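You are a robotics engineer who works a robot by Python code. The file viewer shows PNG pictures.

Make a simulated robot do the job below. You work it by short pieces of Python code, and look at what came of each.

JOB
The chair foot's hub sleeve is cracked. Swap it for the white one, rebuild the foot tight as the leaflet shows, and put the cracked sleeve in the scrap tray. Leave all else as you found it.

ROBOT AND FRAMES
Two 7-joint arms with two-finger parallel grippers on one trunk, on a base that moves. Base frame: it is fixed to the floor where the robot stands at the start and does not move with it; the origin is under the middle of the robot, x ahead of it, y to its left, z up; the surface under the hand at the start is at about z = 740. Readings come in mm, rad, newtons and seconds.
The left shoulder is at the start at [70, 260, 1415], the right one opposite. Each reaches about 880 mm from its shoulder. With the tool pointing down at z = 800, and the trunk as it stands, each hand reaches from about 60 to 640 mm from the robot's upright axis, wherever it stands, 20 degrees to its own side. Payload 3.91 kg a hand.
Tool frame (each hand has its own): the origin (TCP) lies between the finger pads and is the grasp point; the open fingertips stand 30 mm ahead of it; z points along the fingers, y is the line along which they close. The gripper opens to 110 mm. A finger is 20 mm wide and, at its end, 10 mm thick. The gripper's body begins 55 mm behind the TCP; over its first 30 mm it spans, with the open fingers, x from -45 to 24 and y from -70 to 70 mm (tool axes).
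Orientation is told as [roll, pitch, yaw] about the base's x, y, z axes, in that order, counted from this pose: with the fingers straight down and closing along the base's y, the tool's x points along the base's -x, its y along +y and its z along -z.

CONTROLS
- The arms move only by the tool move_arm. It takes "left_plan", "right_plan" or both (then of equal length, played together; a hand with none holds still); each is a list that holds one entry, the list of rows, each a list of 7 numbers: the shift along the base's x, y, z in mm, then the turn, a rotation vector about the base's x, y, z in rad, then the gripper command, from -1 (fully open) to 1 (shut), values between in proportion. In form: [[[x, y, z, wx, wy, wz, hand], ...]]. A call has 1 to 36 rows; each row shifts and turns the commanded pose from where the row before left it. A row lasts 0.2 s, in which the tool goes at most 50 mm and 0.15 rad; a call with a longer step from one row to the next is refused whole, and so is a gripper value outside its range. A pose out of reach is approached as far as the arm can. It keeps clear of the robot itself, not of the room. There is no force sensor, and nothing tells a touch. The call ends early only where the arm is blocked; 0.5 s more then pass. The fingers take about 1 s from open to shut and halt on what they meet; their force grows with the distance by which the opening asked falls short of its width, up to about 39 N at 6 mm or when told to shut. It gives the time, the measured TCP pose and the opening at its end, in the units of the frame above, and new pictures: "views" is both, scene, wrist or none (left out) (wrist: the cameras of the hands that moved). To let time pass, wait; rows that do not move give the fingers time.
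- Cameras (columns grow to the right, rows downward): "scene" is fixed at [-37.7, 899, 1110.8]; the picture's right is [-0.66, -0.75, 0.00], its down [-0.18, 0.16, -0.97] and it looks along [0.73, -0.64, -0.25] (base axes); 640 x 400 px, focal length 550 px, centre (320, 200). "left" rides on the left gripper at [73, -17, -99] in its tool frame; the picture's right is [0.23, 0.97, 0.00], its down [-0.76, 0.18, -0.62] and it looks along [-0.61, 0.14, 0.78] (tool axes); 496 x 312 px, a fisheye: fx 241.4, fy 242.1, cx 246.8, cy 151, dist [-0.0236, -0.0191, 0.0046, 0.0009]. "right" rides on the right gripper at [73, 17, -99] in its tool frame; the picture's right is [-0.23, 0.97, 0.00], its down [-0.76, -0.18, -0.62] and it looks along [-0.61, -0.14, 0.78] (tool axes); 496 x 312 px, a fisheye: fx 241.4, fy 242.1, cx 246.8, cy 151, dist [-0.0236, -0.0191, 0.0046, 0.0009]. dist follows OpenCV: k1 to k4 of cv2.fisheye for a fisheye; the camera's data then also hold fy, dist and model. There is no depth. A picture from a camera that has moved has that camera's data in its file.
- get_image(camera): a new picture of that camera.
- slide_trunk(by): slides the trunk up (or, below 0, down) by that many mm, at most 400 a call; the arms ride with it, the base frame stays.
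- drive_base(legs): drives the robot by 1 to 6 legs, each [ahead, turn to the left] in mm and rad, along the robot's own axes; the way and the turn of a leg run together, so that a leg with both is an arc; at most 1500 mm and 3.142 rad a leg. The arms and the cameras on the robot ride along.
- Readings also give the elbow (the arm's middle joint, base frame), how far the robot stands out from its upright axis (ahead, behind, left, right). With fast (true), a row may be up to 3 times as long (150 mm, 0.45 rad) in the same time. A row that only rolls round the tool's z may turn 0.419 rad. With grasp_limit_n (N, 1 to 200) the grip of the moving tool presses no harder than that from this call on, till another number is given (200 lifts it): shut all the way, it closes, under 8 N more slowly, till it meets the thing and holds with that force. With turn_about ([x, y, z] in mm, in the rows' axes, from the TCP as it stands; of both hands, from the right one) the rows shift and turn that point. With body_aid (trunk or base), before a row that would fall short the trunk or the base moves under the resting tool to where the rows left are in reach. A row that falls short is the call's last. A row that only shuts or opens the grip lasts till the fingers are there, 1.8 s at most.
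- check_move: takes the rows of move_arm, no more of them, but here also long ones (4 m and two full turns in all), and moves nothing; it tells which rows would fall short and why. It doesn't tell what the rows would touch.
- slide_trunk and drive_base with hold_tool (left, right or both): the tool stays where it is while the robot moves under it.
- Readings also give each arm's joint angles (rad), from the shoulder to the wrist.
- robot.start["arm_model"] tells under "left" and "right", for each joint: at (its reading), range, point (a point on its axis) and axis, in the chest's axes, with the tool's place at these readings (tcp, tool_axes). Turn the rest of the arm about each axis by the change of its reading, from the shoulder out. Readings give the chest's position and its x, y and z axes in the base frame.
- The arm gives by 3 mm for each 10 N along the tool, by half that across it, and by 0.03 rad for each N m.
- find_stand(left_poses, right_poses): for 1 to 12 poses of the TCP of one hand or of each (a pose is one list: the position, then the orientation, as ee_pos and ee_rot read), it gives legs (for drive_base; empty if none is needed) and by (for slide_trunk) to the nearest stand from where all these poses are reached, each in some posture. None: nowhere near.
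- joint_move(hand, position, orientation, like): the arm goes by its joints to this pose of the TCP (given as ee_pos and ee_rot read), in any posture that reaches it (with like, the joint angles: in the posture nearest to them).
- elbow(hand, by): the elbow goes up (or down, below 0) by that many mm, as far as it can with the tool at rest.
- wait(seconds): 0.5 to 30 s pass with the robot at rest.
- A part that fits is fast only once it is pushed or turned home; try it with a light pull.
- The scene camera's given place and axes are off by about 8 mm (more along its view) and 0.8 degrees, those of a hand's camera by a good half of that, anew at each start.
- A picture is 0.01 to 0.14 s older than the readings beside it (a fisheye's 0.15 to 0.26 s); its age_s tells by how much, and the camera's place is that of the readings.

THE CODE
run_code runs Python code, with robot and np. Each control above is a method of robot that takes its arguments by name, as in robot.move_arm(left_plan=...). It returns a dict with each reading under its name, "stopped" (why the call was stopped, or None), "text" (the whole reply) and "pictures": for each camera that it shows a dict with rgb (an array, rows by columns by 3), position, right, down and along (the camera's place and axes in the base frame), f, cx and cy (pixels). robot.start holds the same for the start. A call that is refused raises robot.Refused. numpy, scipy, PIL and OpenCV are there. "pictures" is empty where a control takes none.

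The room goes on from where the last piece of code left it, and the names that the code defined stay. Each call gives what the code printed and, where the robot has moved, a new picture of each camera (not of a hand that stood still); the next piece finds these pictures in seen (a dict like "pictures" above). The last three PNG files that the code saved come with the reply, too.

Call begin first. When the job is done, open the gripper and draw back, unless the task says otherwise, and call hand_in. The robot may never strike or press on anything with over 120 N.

Request:
begin()

```text
The code runs in /workdir/runs/start0.
time: 0.0
left_ee_pos: [554.1, 356.8, 1023.5]
left_ee_rot: [0.001, 0.0, 0.002]
left_opening: 110.0
left_joint angles: [1.248, 0.712, -1.415, 1.363, -1.459, -0.225, 2.189]
left_elbow: [362.2, 482.3, 1323.9]
right_ee_pos: [429.9, -156.6, 918.3]
right_ee_rot: [0.001, 0.001, 0.0]
right_opening: 109.8
right_joint angles: [0.103, -0.021, -0.297, 1.782, 0.033, -1.887, 0.265]
right_elbow: [140.2, -242.1, 1041.8]
trunk travel left (down, up): [-925.0, 15.0]
robot x, y, heading: [4.3, 0.8, 0.004]
stands out: [623.0, 284.0, 559.0, 323.0]
chest position: [0.8, 0.3, 1414.8]
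chest axes: [[1.0, 0.0, -0.0002], [0.0, 1.0, -0.0001], [0.0002, 0.0001, 1.0]]
at 0 s; pictures: scene, right, left
```

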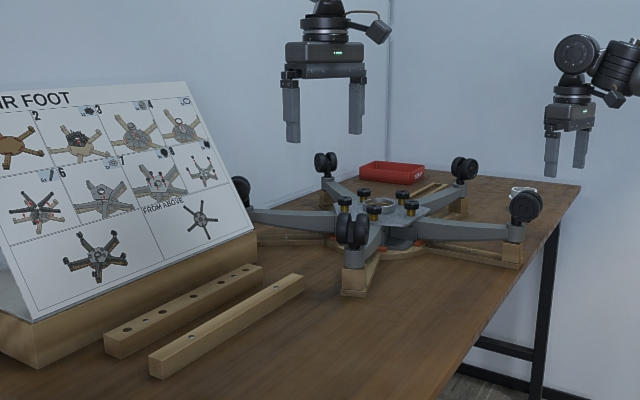

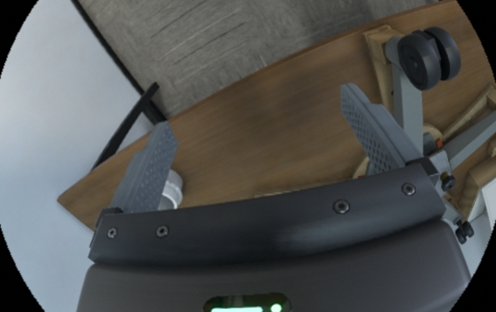

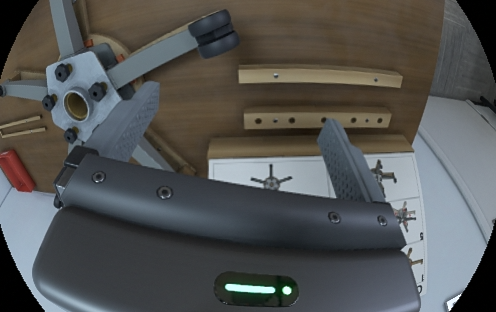

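```python
import numpy as np, cv2, json
from PIL import Image
s=robot.start
print(s.keys())
for k,v in s.items():
    if k not in ('pictures','text'): print(k, v)
for k,p in s['pictures'].items():
    print(k,{a:b for a,b in p.items() if a!='rgb'})
im=s['pictures']['scene']['rgb']
Image.fromarray(im).resize((1920,1200),Image.LANCZOS).save('scene0.png')
Image.fromarray(im[70:330,0:270]).resize((270*5,260*5),Image.LANCZOS).save('leaf0.png')
```

```text
dict_keys(['stopped', 'text', 'time', 'left_ee_pos', 'left_ee_rot', 'left_opening', 'left_joint angles', 'left_elbow', 'right_ee_pos', 'right_ee_rot', 'right_opening', 'right_joint angles', 'right_elbow', 'trunk travel left (down, up)', 'robot x, y, heading', 'stands out', 'chest position', 'chest axes', 'pictures', 'arm_model'])
stopped None
time 0.0
left_ee_pos [554.1, 356.8, 1023.5]
left_ee_rot [0.001, 0.0, 0.002]
left_opening 110.0
left_joint angles [1.248, 0.712, -1.415, 1.363, -1.459, -0.225, 2.189]
left_elbow [362.2, 482.3, 1323.9]
right_ee_pos [429.9, -156.6, 918.3]
right_ee_rot [0.001, 0.001, 0.0]
right_opening 109.8
right_joint angles [0.103, -0.021, -0.297, 1.782, 0.033, -1.887, 0.265]
right_elbow [140.2, -242.1, 1041.8]
trunk travel left (down, up) [-925.0, 15.0]
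robot x, y, heading [4.3, 0.8, 0.004]
stands out [623.0, 284.0, 559.0, 323.0]
chest position [0.8, 0.3, 1414.8]
chest axes [[1.0, 0.0, -0.0002], [0.0, 1.0, -0.0001], [0.0002, 0.0001, 1.0]]
arm_model {'left': {'at': [1.24721, 0.71279, -1.41633, 1.3624, -1.45997, -0.22445, 2.18899], 'range': [[-1.15192, 2.96706], [-0.40143, 2.56563], [-2.56563, 2.56563], [0.03491, 2.51327], [-1.46608, 1.46608], [-2.00713, 2.00713], [-3.00197, 3.00197]], 'point': [[69.8, 187.6, 0.1], [69.8, 260.0, 0.1], [151.2, 334.2, -27.2], [361.7, 484.3, -92.7], [563.9, 370.6, -124.7], [553.8, 356.5, -200.2], [553.8, 356.5, -255.2]], 'axis': [[0.0, -1.0, -0.0001], [0.3178, -0.0001, 0.9481], [-0.7173, -0.654, 0.2404], [-0.2186, -0.1163, -0.9689], [-0.5649, -0.7945, 0.2228], [-0.815, 0.5795, 0.0002], [0.0003, 0.0002, 1.0]], 'slides': [False, False, False, False, False, False, False], 'tcp': [553.8, 356.5, -390.2], 'tool_axes': [[-1.0, -0.0001, 0.0003], [-0.0001, 1.0, -0.0002], [-0.0003, -0.0002, -1.0]]}, 'right': {'at': [0.1028, -0.02059, -0.29653, 1.78146, 0.03386, -1.88583, 0.26477], 'range': [[-1.15192, 2.96706], [-0.40143, 2.56563], [-2.56563, 2.56563], [0.03491, 2.51327], [-1.46608, 1.46608], [-2.00713, 2.00713], [-3.00197, 3.00197]], 'point': [[69.8, -188.0, 0.1], [69.8, -260.3, 0.1], [81.4, -258.0, -112.8], [138.1, -243.4, -373.0], [358.2, -175.6, -330.6], [429.3, -156.3, -306.5], [429.3, -156.3, -361.5]], 'axis': [[0.0, -1.0, -0.0001], [-0.9947, 0.0, -0.1027], [0.1027, 0.0207, -0.9945], [0.2926, -0.9562, 0.0103], [0.2992, 0.0813, -0.9507], [0.2618, -0.9651, -0.0002], [0.0002, 0.0002, -1.0]], 'slides': [False, False, False, False, False, False, False], 'tcp': [429.3, -156.3, -496.5], 'tool_axes': [[-1.0, -0.0001, -0.0002], [-0.0001, 1.0, 0.0002], [0.0002, 0.0002, -1.0]]}}
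scene {'position': array([ -37.7,  899. , 1110.8]), 'right': array([-0.6626, -0.749 ,  0.    ]), 'down': array([-0.1846,  0.1633, -0.9692]), 'along': array([ 0.7259, -0.6422, -0.2464]), 'f': 549.5, 'cx': 320.0, 'cy': 200.0, 'age_s': 0.111}
right {'position': array([ 356.2, -139.2, 1016.9]), 'right': array([0.2261, 0.9741, 0.0013]), 'down': array([ 0.7621, -0.1778,  0.6225]), 'along': array([ 0.6066, -0.1398, -0.7826]), 'f': 241.4, 'cx': 246.8, 'cy': 151.0, 'fy': 242.1, 'dist': array([-0.0236, -0.0191,  0.0046,  0.0009]), 'model': 'fisheye', 'age_s': 0.225}
left {'position': array([ 480.9,  340.1, 1124.4]), 'right': array([-2.274e-01,  9.738e-01, -4.000e-04]), 'down': array([0.7617, 0.178 , 0.6229]), 'along': array([ 0.6067,  0.1413, -0.7822]), 'f': 241.4, 'cx': 246.8, 'cy': 151.0, 'fy': 242.1, 'dist': array([-0.0236, -0.0191,  0.0046,  0.0009]), 'model': 'fisheye', 'age_s': 0.217}
at 0 s; pictures: scene0.png, leaf0.png
```

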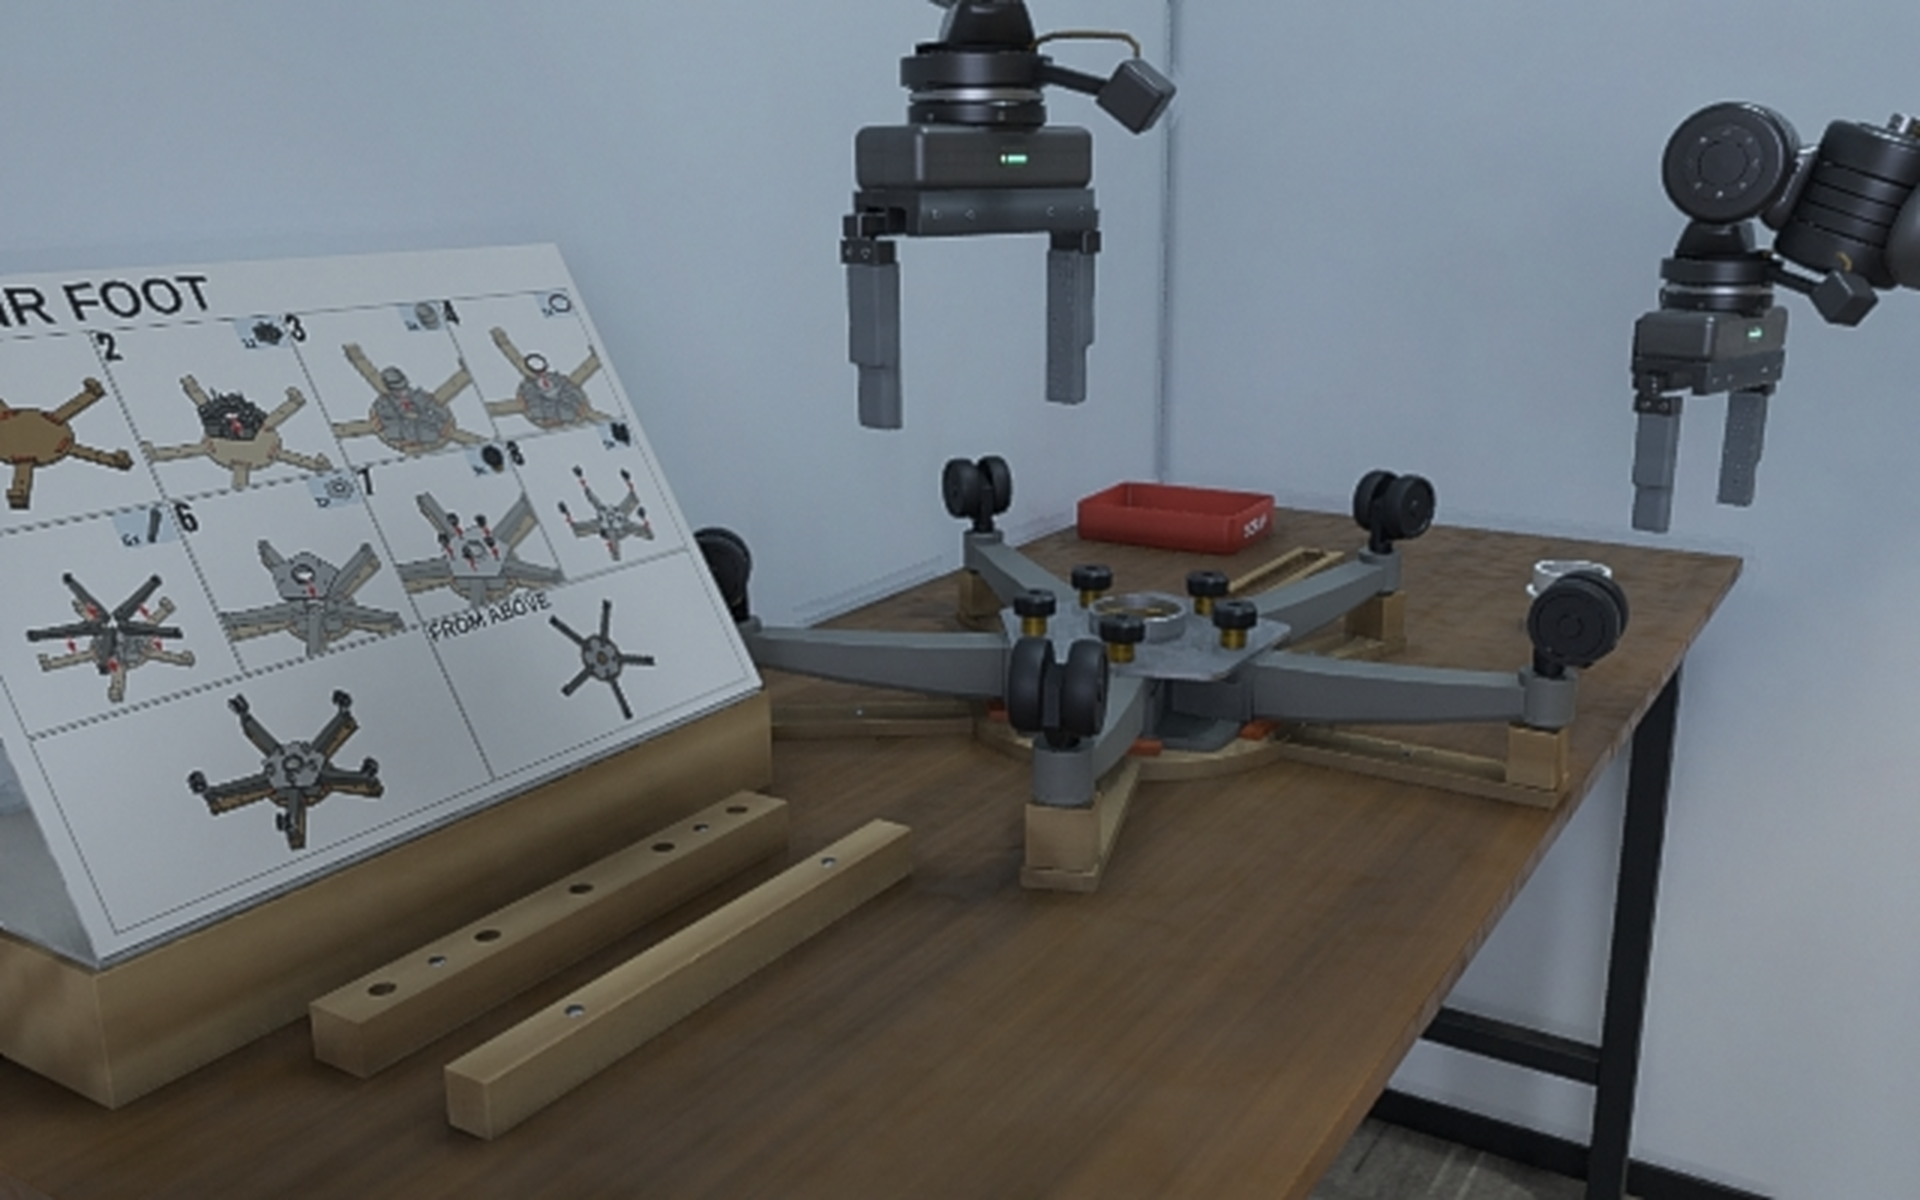

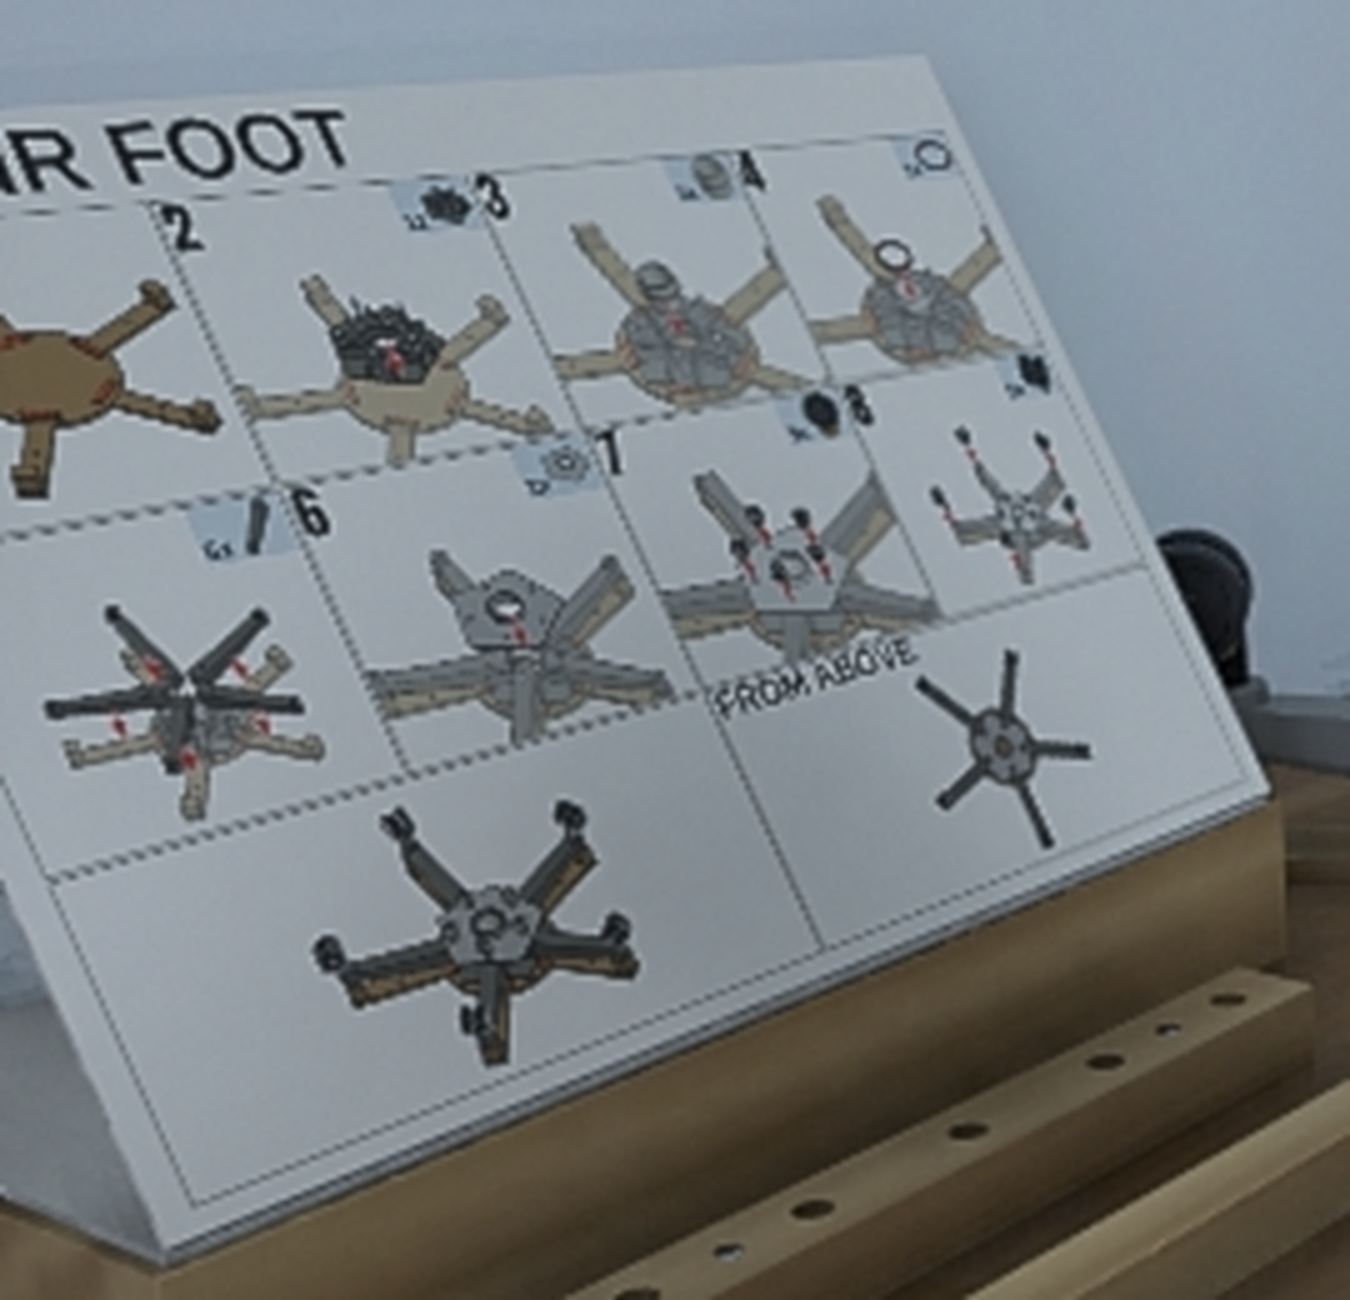

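```python
from scipy.spatial.transform import Rotation as Rot
R0=np.diag([-1.,1,-1])
def rpy2R(rpy): return Rot.from_euler('xyz',rpy).as_matrix()@R0
def R2rpy(R): return Rot.from_matrix(R@R0).as_euler('xyz')
def ray(p,u,v):
    x=(u-p['cx'])/p['f']; y=(v-p['cy'])/p.get('fy',p['f'])
    if p.get('model')=='fisheye':
        td=np.hypot(x,y); k=p['dist']; t=td
        for _ in range(20):
            t-= (t*(1+k[0]*t**2+k[1]*t**4+k[2]*t**6+k[3]*t**8)-td)/(1+3*k[0]*t**2+5*k[1]*t**4+7*k[2]*t**6+9*k[3]*t**8)
        d=np.array([x/td*np.sin(t),y/td*np.sin(t),np.cos(t)]) if td>1e-9 else np.array([0,0,1.])
    else: d=np.array([x,y,1.])
    d=d[0]*np.array(p['right'])+d[1]*np.array(p['down'])+d[2]*np.array(p['along'])
    return np.array(p['position'],float),d/np.linalg.norm(d)
def proj(p,P):
    P=np.asarray(P,float); q=P-np.array(p['position'])
    x=q@np.array(p['right']);y=q@np.array(p['down']);z=q@np.array(p['along'])
    if p.get('model')=='fisheye':
        r=np.hypot(x,y)+1e-12; t=np.arctan2(r,z); k=p['dist']
        td=t*(1+k[0]*t**2+k[1]*t**4+k[2]*t**6+k[3]*t**8)
        return np.stack([p['cx']+p['f']*td*x/r,p['cy']+p['fy']*td*y/r],-1)
    return np.stack([p['cx']+p['f']*x/z,p['cy']+p['f']*y/z],-1)
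def onz(p,u,v,z):
    o,d=ray(p,u,v); return o+d*(z-o[2])/d[2]
def tri(obs):
    A=np.zeros((3,3));b=np.zeros(3);rs=[]
    for p,u,v in obs:
        o,d=ray(p,u,v);M=np.eye(3)-np.outer(d,d);A+=M;b+=M@o;rs.append((o,M))
    X=np.linalg.solve(A,b)
    return X,[round(float(np.linalg.norm(M@(X-o))),1) for o,M in rs]
def ortho(p,cx,cy,z,w,h,s=4):
    # top view: picture up = +x, picture right = -y ; s px per mm
    j,i=np.meshgrid(np.arange(int(w*s)),np.arange(int(h*s)))
    P=np.stack([cx-(i-h*s/2)/s,cy-(j-w*s/2)/s,np.full(i.shape,z,float)],-1)
    uv=proj(p,P).astype(np.float32)
    return cv2.remap(np.ascontiguousarray(p['rgb']),uv[...,0],uv[...,1],cv2.INTER_CUBIC)
def zoom(p,name,box=None,k=3,gamma=1.0):
    im=p['rgb'] if box is None else p['rgb'][box[1]:box[3],box[0]:box[2]]
    im=(255*(im/255.)**gamma).astype(np.uint8)
    Image.fromarray(im).resize((im.shape[1]*k,im.shape[0]*k),Image.LANCZOS).save(name)
np.set_printoptions(precision=1,suppress=True,linewidth=160)
S0=robot.start['pictures']
zoom(S0['left'],'l0.png');zoom(S0['right'],'r0.png')
sc=S0['scene'];L=S0['left'];Rr=S0['right']
print('hub',tri([(sc,379,202),(L,76,104)]))
print('leaf BL',tri([(sc,33,322),(L,413,152)]))
print('leaf BR',tri([(sc,254,229),(L,208,159)]))
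print('white',tri([(sc,524,190),(Rr,170,180)]))
for n,uv in dict(tray=(392,183),tabcorner=(580,186),tabedge=(430,400),rack1a=(120,358),rack1b=(262,287),rack2a=(163,379),rack2b=(303,291),jig1=(353,296),jig2=(516,268)).items(): print(n,onz(sc,*uv,740))
```

```text
hub (array([674.8, 106.3, 837.7]), [4.2, 4.2])
leaf BL (array([661.2, 751.6, 794.6]), [3.4, 3.4])
leaf BR (array([770.6, 339.7, 803.3]), [7.0, 7.0])
white (array([ 563.3, -282.8,  809.9]), [18.3, 18.3])
tray [1067.1 -378.1  740. ]
tabcorner [ 659.9 -774.7  740. ]
tabedge [287.9 445.6 740. ]
rack1a [607.7 671.2 740. ]
rack1b [673.2 400.7 740. ]
rack2a [526.4 651.6 740. ]
rack2b [614.6 359.5 740. ]
jig1 [545.5 311.5 740. ]
jig2 [434.7  -1.  740. ]
at 0 s; pictures: l0.png, r0.png
```

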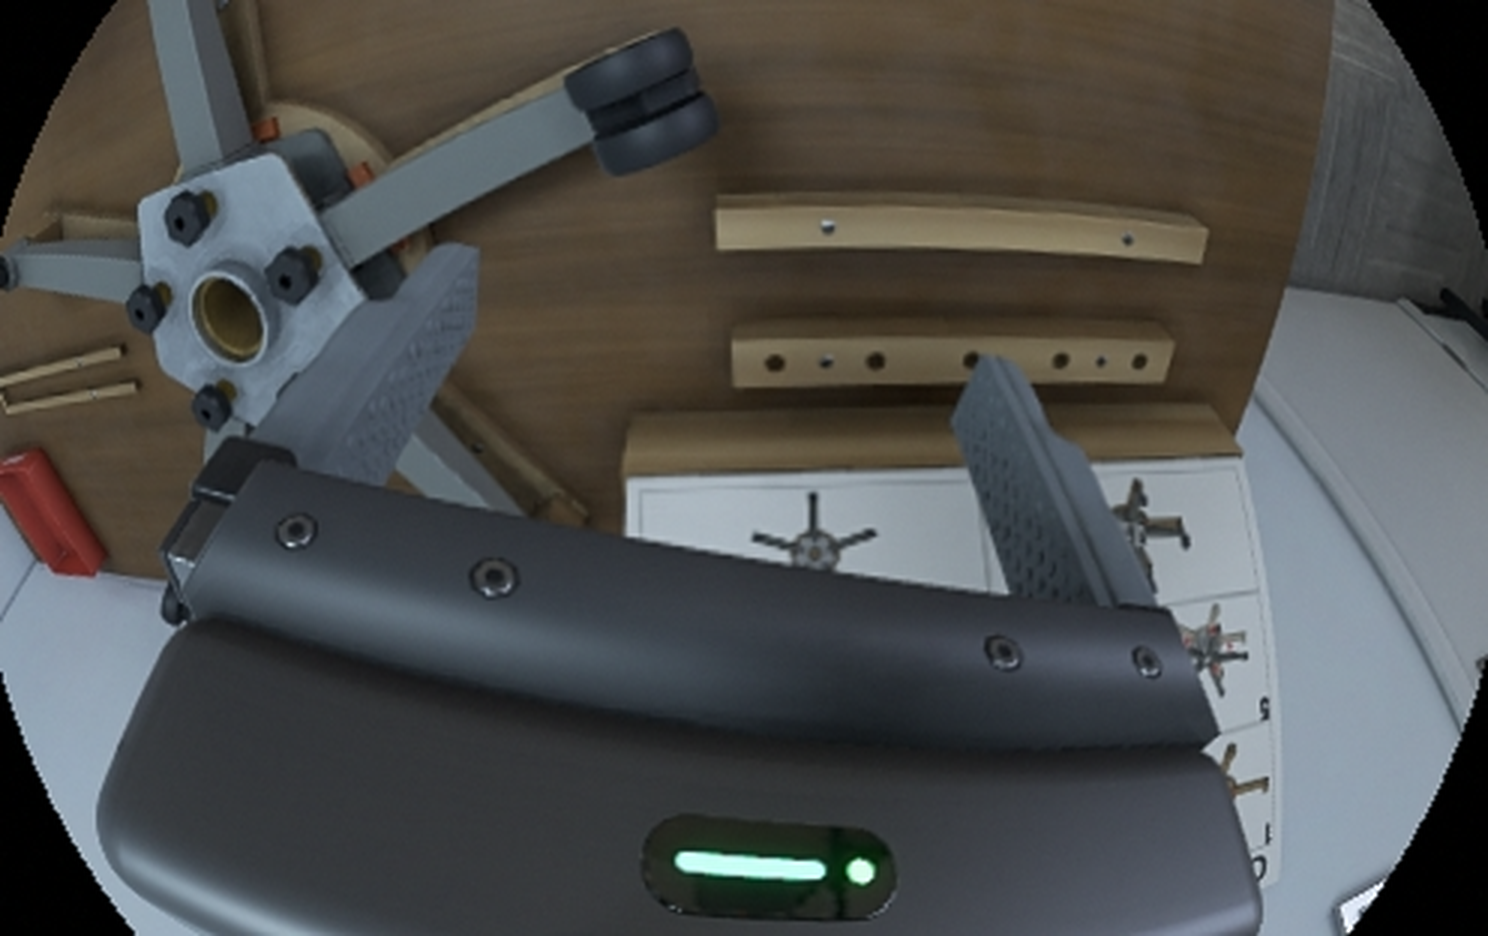

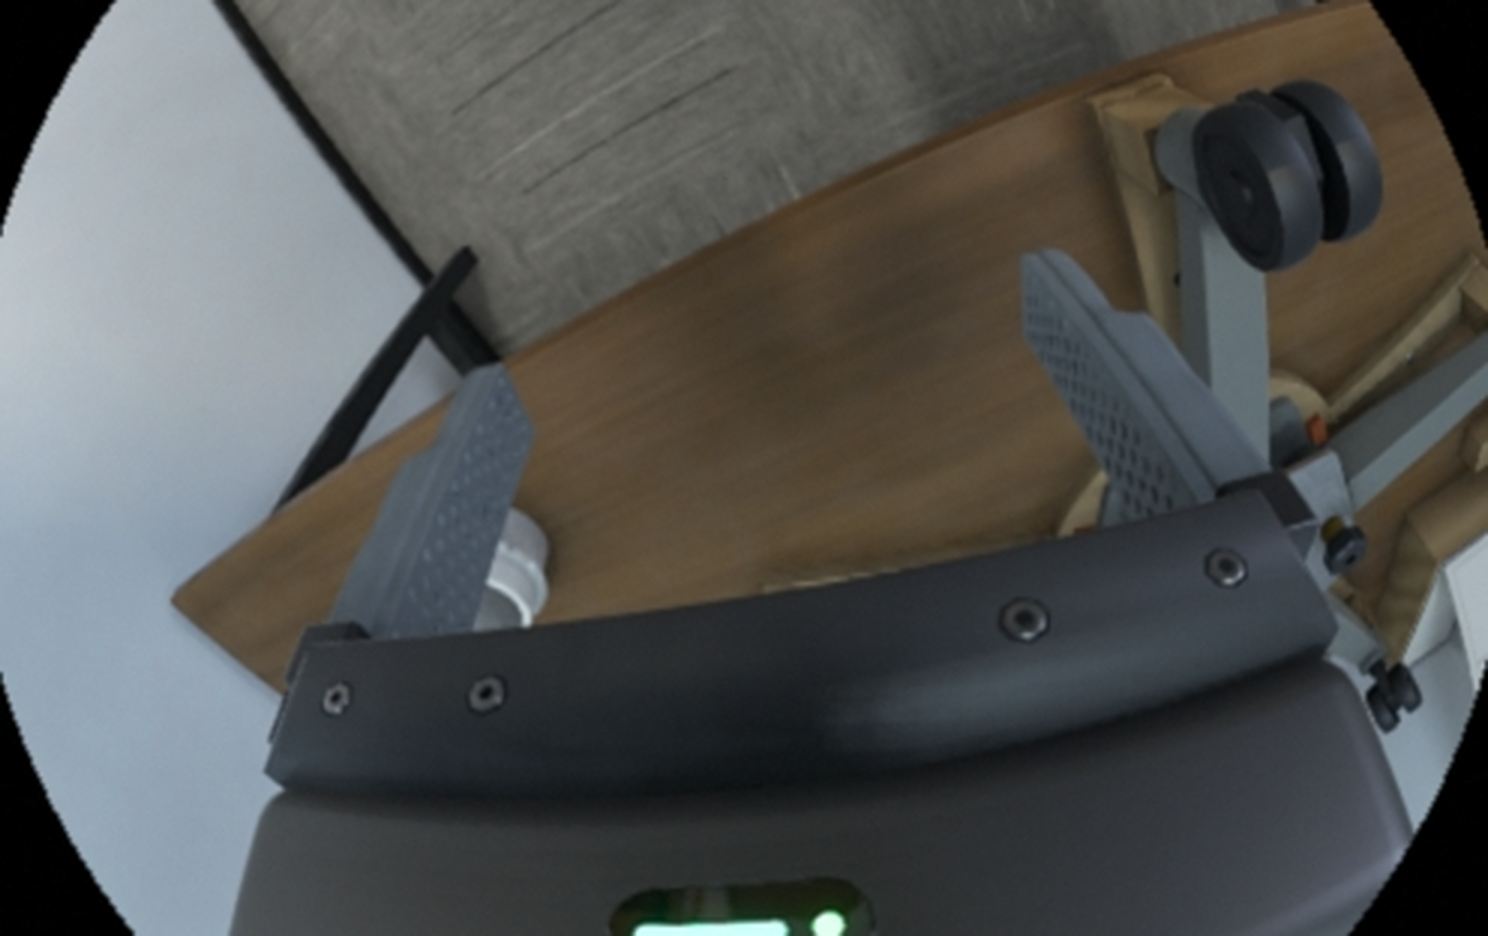

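```python
state={'last':robot.start}
grip={'left':-1.0,'right':-1.0}
cmd={h:(np.array(robot.start[h+'_ee_pos'],float),rpy2R(robot.start[h+'_ee_rot'])) for h in ('left','right')}
def meas(h,r=None):
    r=r or state['last']; return np.array(r[h+'_ee_pos'],float),rpy2R(r[h+'_ee_rot'])
def show(r,h):
    print(h,'t',r['time'],'pos',r[h+'_ee_pos'],'rot',r[h+'_ee_rot'],'open',r[h+'_opening'],'stopped',r['stopped'])
def rows_to(p0,Ra,p1,Rb,g,step=40,astep=0.13):
    d=np.array(p1,float)-p0; w=Rot.from_matrix(Rb@Ra.T).as_rotvec()
    n=max(1,int(np.ceil(np.linalg.norm(d)/step-1e-9)),int(np.ceil(np.linalg.norm(w)/astep-1e-9)))
    return [[*map(float,d/n),*map(float,w/n),float(g)] for _ in range(n)]
def play(h,rows,views='none',**kw):
    r=None
    for i in range(0,len(rows),36):
        r=robot.move_arm(**{h+'_plan':[rows[i:i+36]]},views=views,**kw); state['last']=r
        if r['stopped']: print('STOPPED',r['text']); break
    return r
def go(h,p,rpy=None,R=None,g=None,step=40,astep=0.13,views='none',quiet=False,**kw):
    p0,Ra=meas(h)
    if g is not None: grip[h]=g
    Rb=R if R is not None else (rpy2R(rpy) if rpy is not None else Ra)
    r=play(h,rows_to(p0,Ra,p,Rb,grip[h],step,astep),views,**kw)
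    if not quiet: show(r,h)
    return r
def pic(c):
    return robot.get_image(camera=c)['pictures'][c]
r=go('left',[600,500,1080],[0,-0.35,0.26],views='both')
print(r['text'])
pL1=pic('left'); zoom(pL1,'l1.png')
```

```text
left t 1.6 pos [600.5, 499.8, 1081.8] rot [0.003, -0.347, 0.253] open 110.0 stopped None
time: 1.6
left_ee_pos: [600.5, 499.8, 1081.8]
left_ee_rot: [0.003, -0.347, 0.253]
left_opening: 110.0
left_joint angles: [1.388, 0.998, -1.562, 1.408, -1.126, -0.283, 2.176]
left_elbow: [298.8, 561.0, 1375.6]
right_ee_pos: [430.3, -156.8, 918.0]
right_ee_rot: [0.001, 0.001, 0.0]
right_opening: 109.8
right_joint angles: [0.103, -0.021, -0.297, 1.78, 0.033, -1.885, 0.265]
right_elbow: [138.1, -243.9, 1043.0]
left joints allow a turn about the tool's z of: [5.411, -0.873]
trunk travel left (down, up): [-925.0, 15.0]
robot x, y, heading: [4.3, 0.8, 0.004]
stands out: [635.0, 284.0, 627.0, 323.0]
chest position: [1.3, 0.1, 1417.2]
chest axes: [[1.0, 0.0, -0.0005], [0.0, 1.0, 0.0003], [0.0005, -0.0003, 1.0]]
at 2 s; pictures: scene, left, l1.png
```

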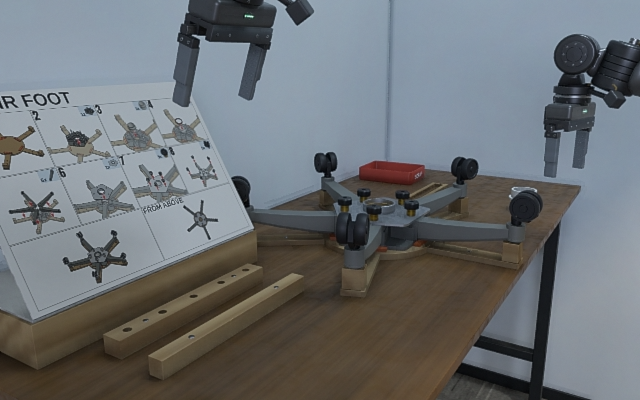

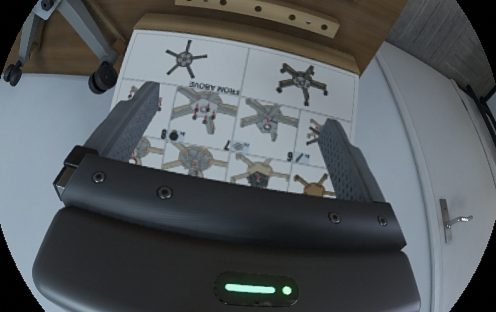

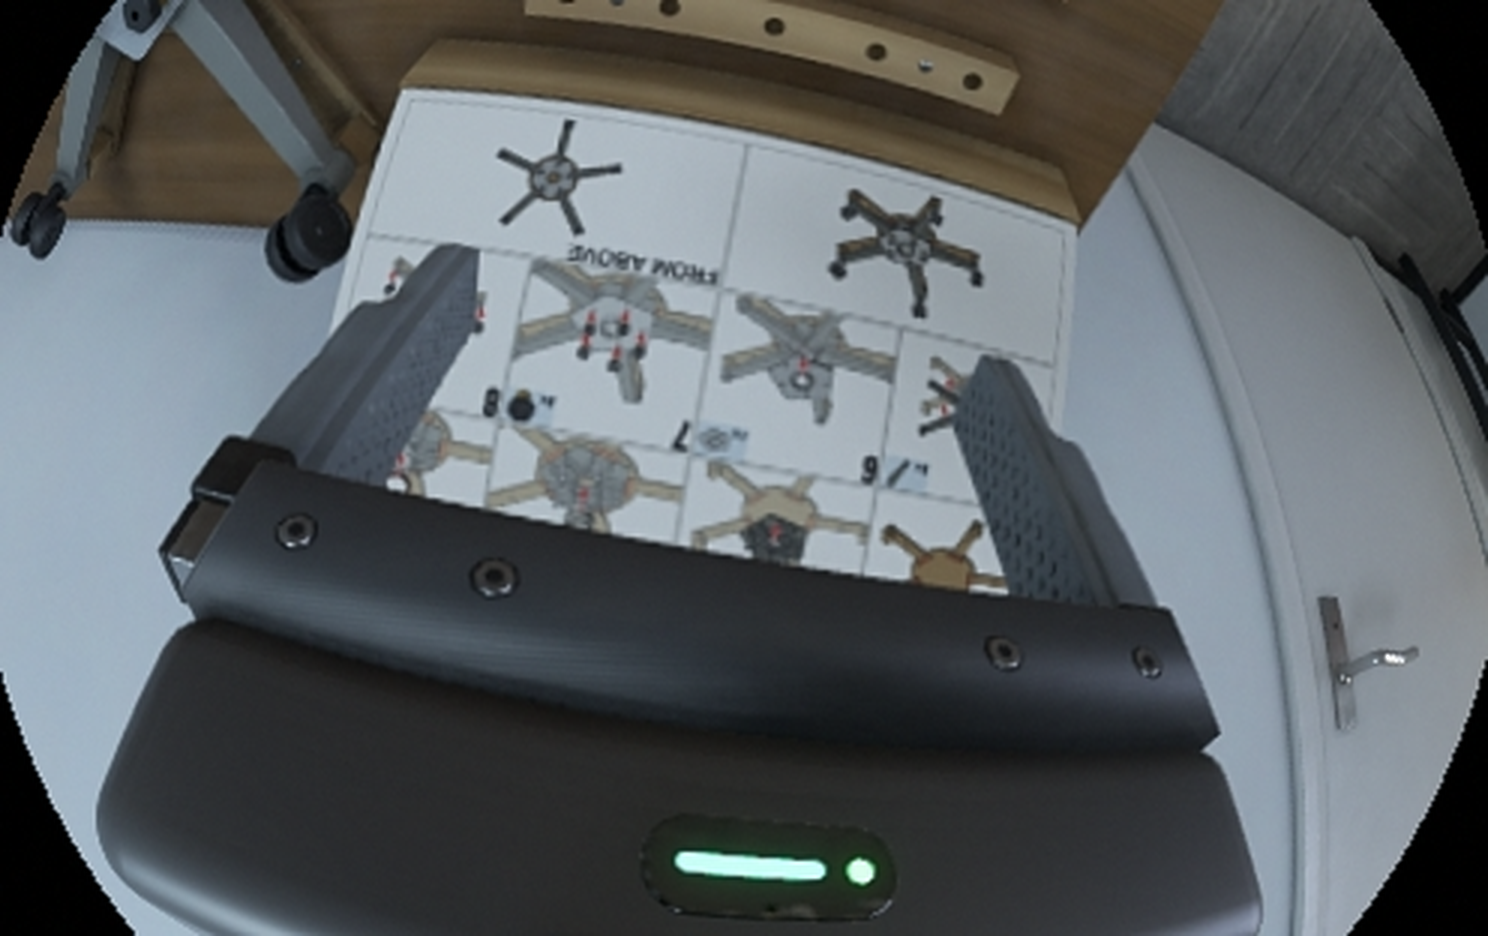

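```python
print('BR',tri([(sc,254,229),(L,208.5,159),(pL1,134.5,29.5)]))
print('BL',tri([(sc,33,322),(L,414,152.5),(pL1,359.5,75)]))
print('BR',tri([(L,208.5,159),(pL1,134.5,29.5)]))
print('BL',tri([(L,414,152.5),(pL1,359.5,75)]))
print('6/7 corner',tri([(sc,119,156),(pL1,230,151.5)]))
print('5/6 corner',tri([(sc,55,167),(pL1,292,163)]))
print('mid',tri([(sc,141,208),(pL1,240,97)]))
```

```text
BR (array([768.6, 340.9, 803.9]), [7.1, 6.6, 1.0])
BL (array([660.1, 751.5, 795.4]), [3.3, 1.6, 2.1])
BR (array([779.6, 335.9, 786. ]), [1.2, 1.2])
BL (array([657.3, 746.3, 798.4]), [0.6, 0.6])
6/7 corner (array([807.1, 567.7, 960.8]), [5.8, 5.8])
5/6 corner (array([785.7, 669.3, 958.8]), [5.9, 5.9])
mid (array([764.5, 556.7, 884.4]), [5.1, 5.1])
at 2 s; pictures: none, as the robot has not moved
```

```python
def camtool(h):
    p=S0[h]; t=np.array(robot.start[h+'_ee_pos']);R=rpy2R(robot.start[h+'_ee_rot'])
    return R.T@(p['position']-t), R.T@np.stack([p['right'],p['down'],p['along']],1)
CT={h:camtool(h) for h in ('left','right')}
print(CT)
def vcam(h,t,R):
    c,M=CT[h];A=R@M;p=dict(S0[h]);p.update(position=np.array(t)+R@c,right=A[:,0],down=A[:,1],along=A[:,2]);return p
def lookpose(h,target,rpy,dist,uv=(247,95)):
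    R=rpy2R(rpy);p=vcam(h,np.zeros(3),R);o,d=ray(p,*uv)
    return np.array(target)-o-d*dist
Lo=np.array([717.5,541,794]);Lu=np.array([0.283,-0.959,0]);Lv=np.array([89.5,27,167]);Lv=Lv/np.linalg.norm(Lv);Ln=np.cross(Lu,Lv)
print(Ln)
def planeview(p,O,U,V,w,h,s=4):
    j,i=np.meshgrid(np.arange(int(w*s)),np.arange(int(h*s)))
    P=O+((j-w*s/2)/s)[...,None]*U-((i-h*s/2)/s)[...,None]*V
    uv=proj(p,P).astype(np.float32)
    return cv2.remap(np.ascontiguousarray(p['rgb']),uv[...,0],uv[...,1],cv2.INTER_CUBIC)
out=[]
for a,b in [(-50,235),(100,235),(50,145)]:
    T=Lo+a*Lu+b*Lv
    rpy=[0,-0.65,0.28]
    t=lookpose('left',T,rpy,185)
    R=rpy2R(rpy)
    tips=[t+R@np.array([x,y,30]) for x in(-10,10) for y in (-65,65)]+[t+R@np.array([-45,y,-55]) for y in (-70,70)]
    print(t,min((q-Lo)@Ln for q in tips))
    r=go('left',t,rpy); robot.wait(seconds=0.5)
    p=pic('left'); out.append(p)
    Image.fromarray(planeview(p,T,Lu,Lv,280,170,5)).save(f'leaf{len(out)}.png')
```

```text
{'left': (array([  73.2,  -16.5, -100.9]), array([[ 0.2, -0.8, -0.6],
       [ 1. ,  0.2,  0.1],
       [ 0. , -0.6,  0.8]])), 'right': (array([ 73.8,  17.5, -98.5]), array([[-0.2, -0.8, -0.6],
       [ 1. , -0.2, -0.1],
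       [-0. , -0.6,  0.8]]))}
[-0.8 -0.2  0.5]
[ 772.2  609.  1049.7] 30.46598812125086
left t 4.0 pos [755.1, 599.1, 1051.8] rot [-0.01, -0.625, 0.284] open 110.0 stopped None
[ 814.6  465.1 1049.7] 30.465988121250916
left t 5.8 pos [804.0, 486.8, 1050.9] rot [0.008, -0.647, 0.276] open 110.0 stopped None
[758.4 500.4 971.2] 30.46598812125073
left t 7.3 pos [759.1, 499.7, 971.7] rot [-0.004, -0.653, 0.28] open 110.0 stopped None
at 8 s; pictures: scene, left, leaf1.png, leaf2.png, leaf3.png
```

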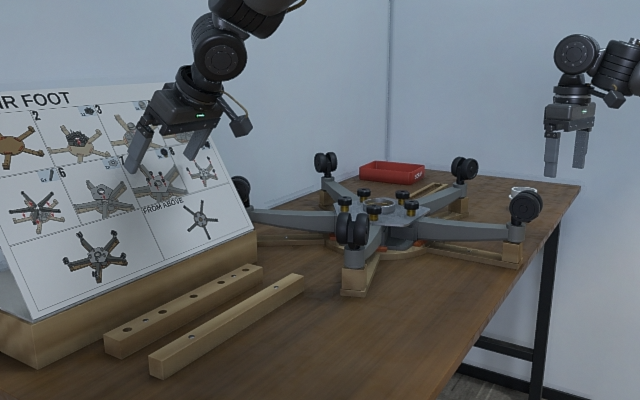

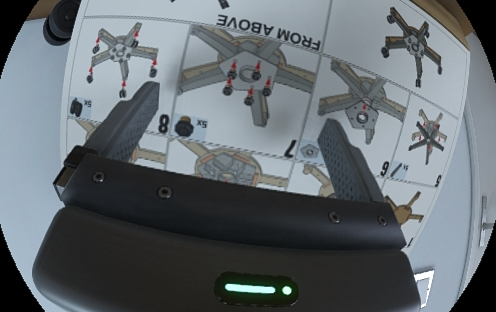

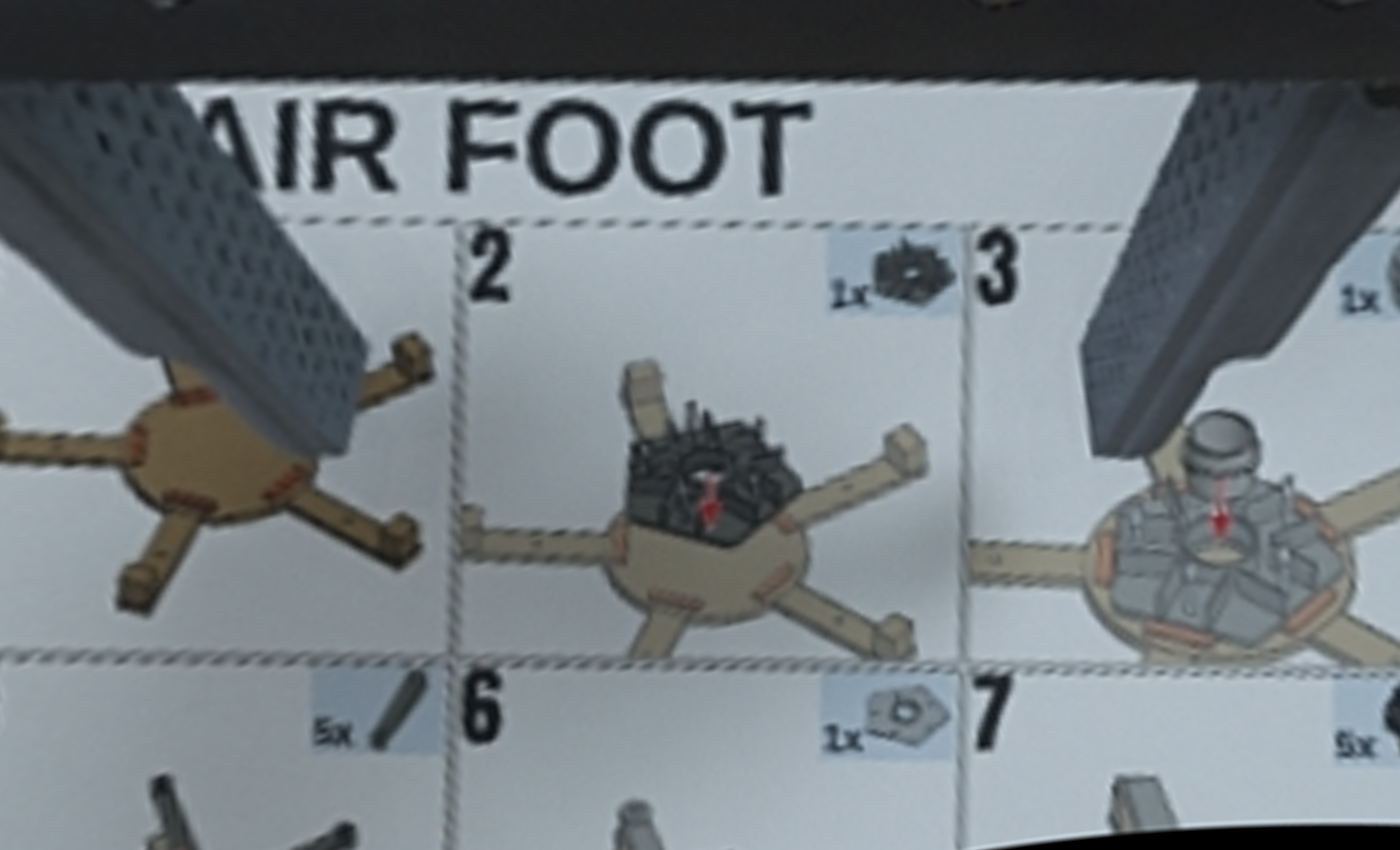

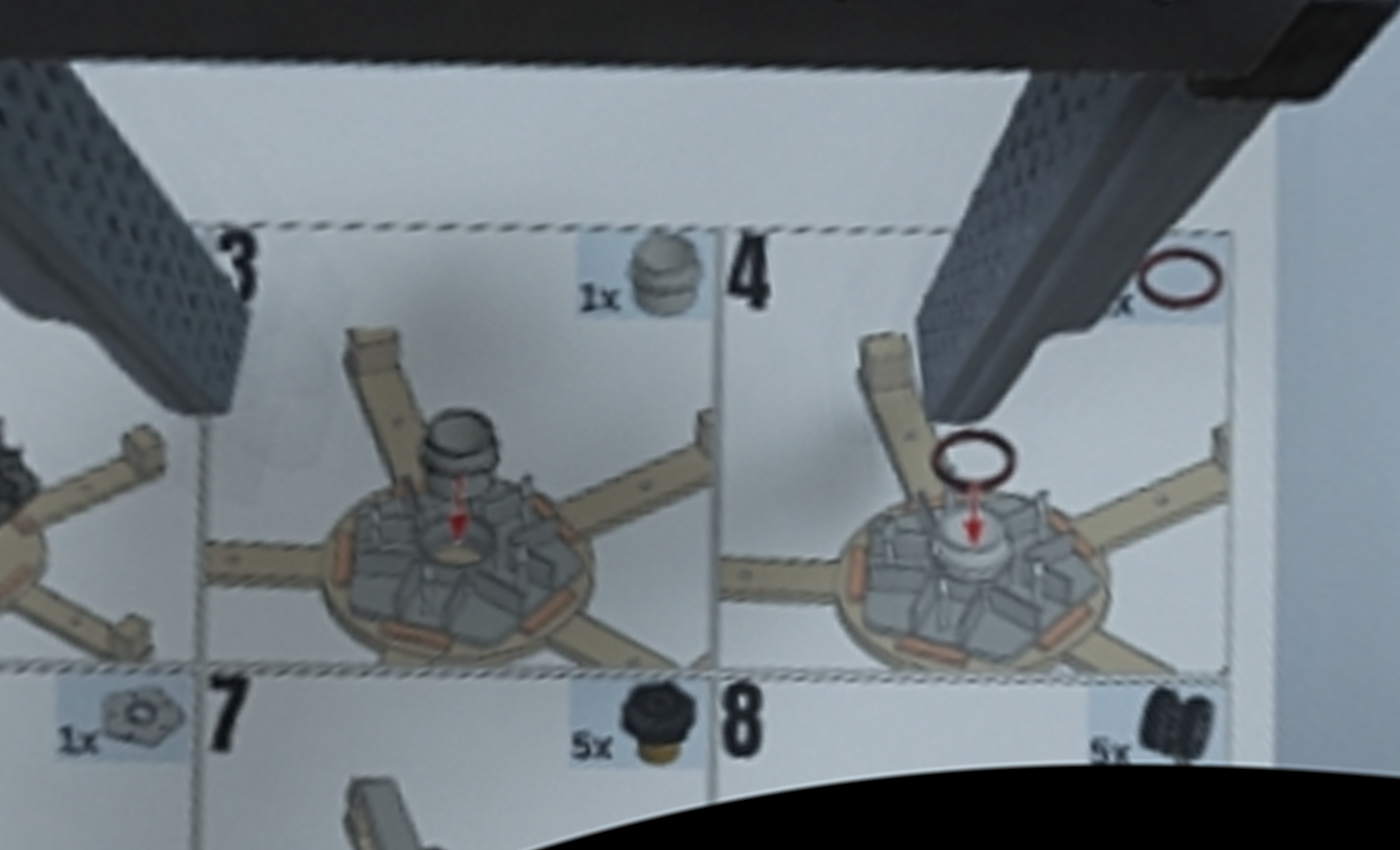

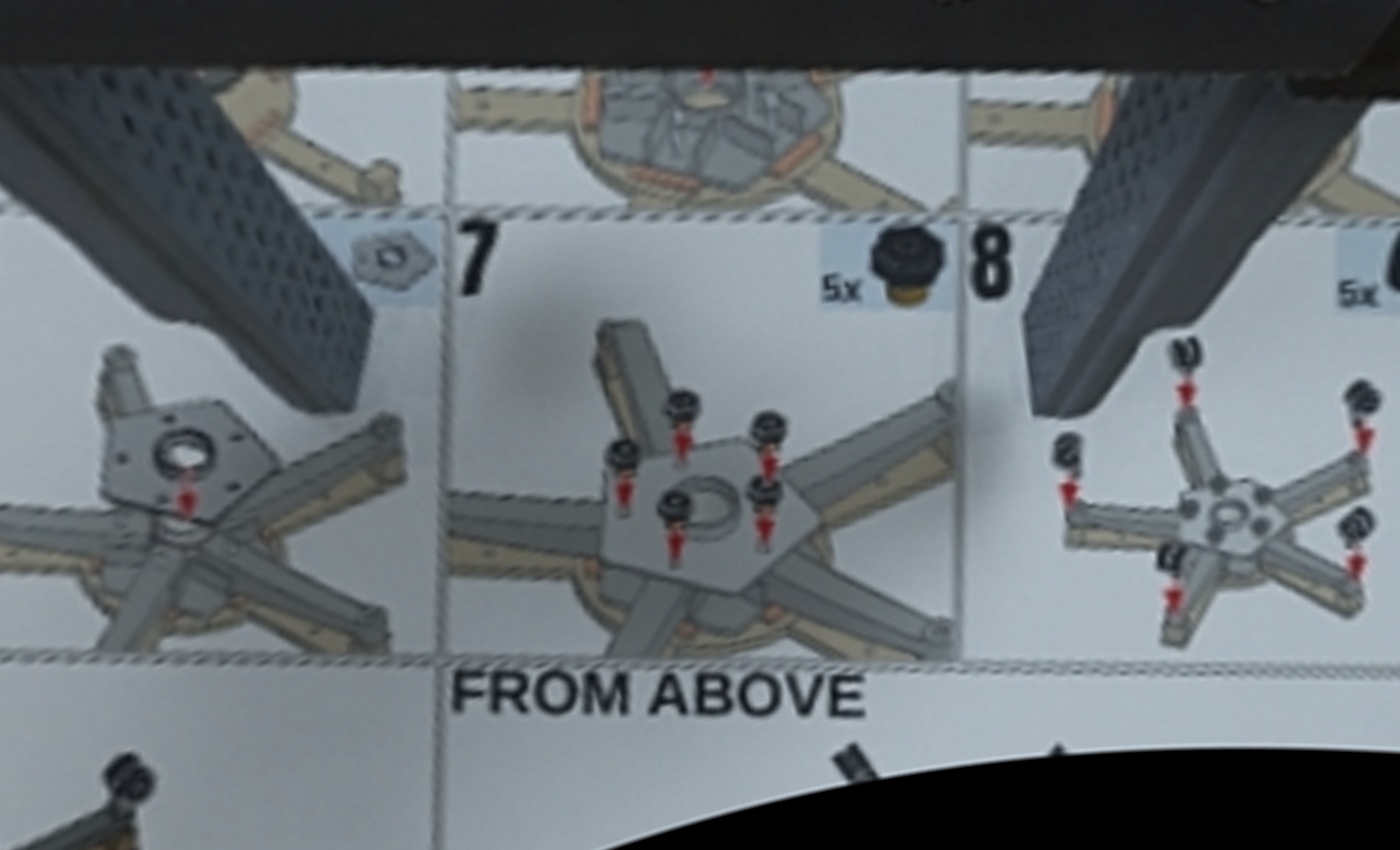

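```python
out2=[]
for a,b in [(-100,145),(-100,55),(100,55)]:
    T=Lo+a*Lu+b*Lv
    rpy=[0,-0.65,0.28]
    t=lookpose('left',T,rpy,185)
    r=go('left',t,rpy); robot.wait(seconds=0.5)
    p=pic('left'); out2.append(p)
    Image.fromarray(planeview(p,T,Lu,Lv,280,170,5)).save(f'leaf{len(out2)+3}.png')
```

```text
left t 9.1 pos [729.6, 590.6, 971.1] rot [-0.002, -0.653, 0.28] open 110.0 stopped None
left t 10.3 pos [717.0, 597.2, 954.6] rot [-0.002, -0.653, 0.28] open 110.0 stopped None
left t 12.2 pos [729.1, 439.1, 893.9] rot [-0.001, -0.652, 0.28] open 110.0 stopped None
at 13 s; pictures: scene, left, leaf4.png, leaf5.png, leaf6.png
```

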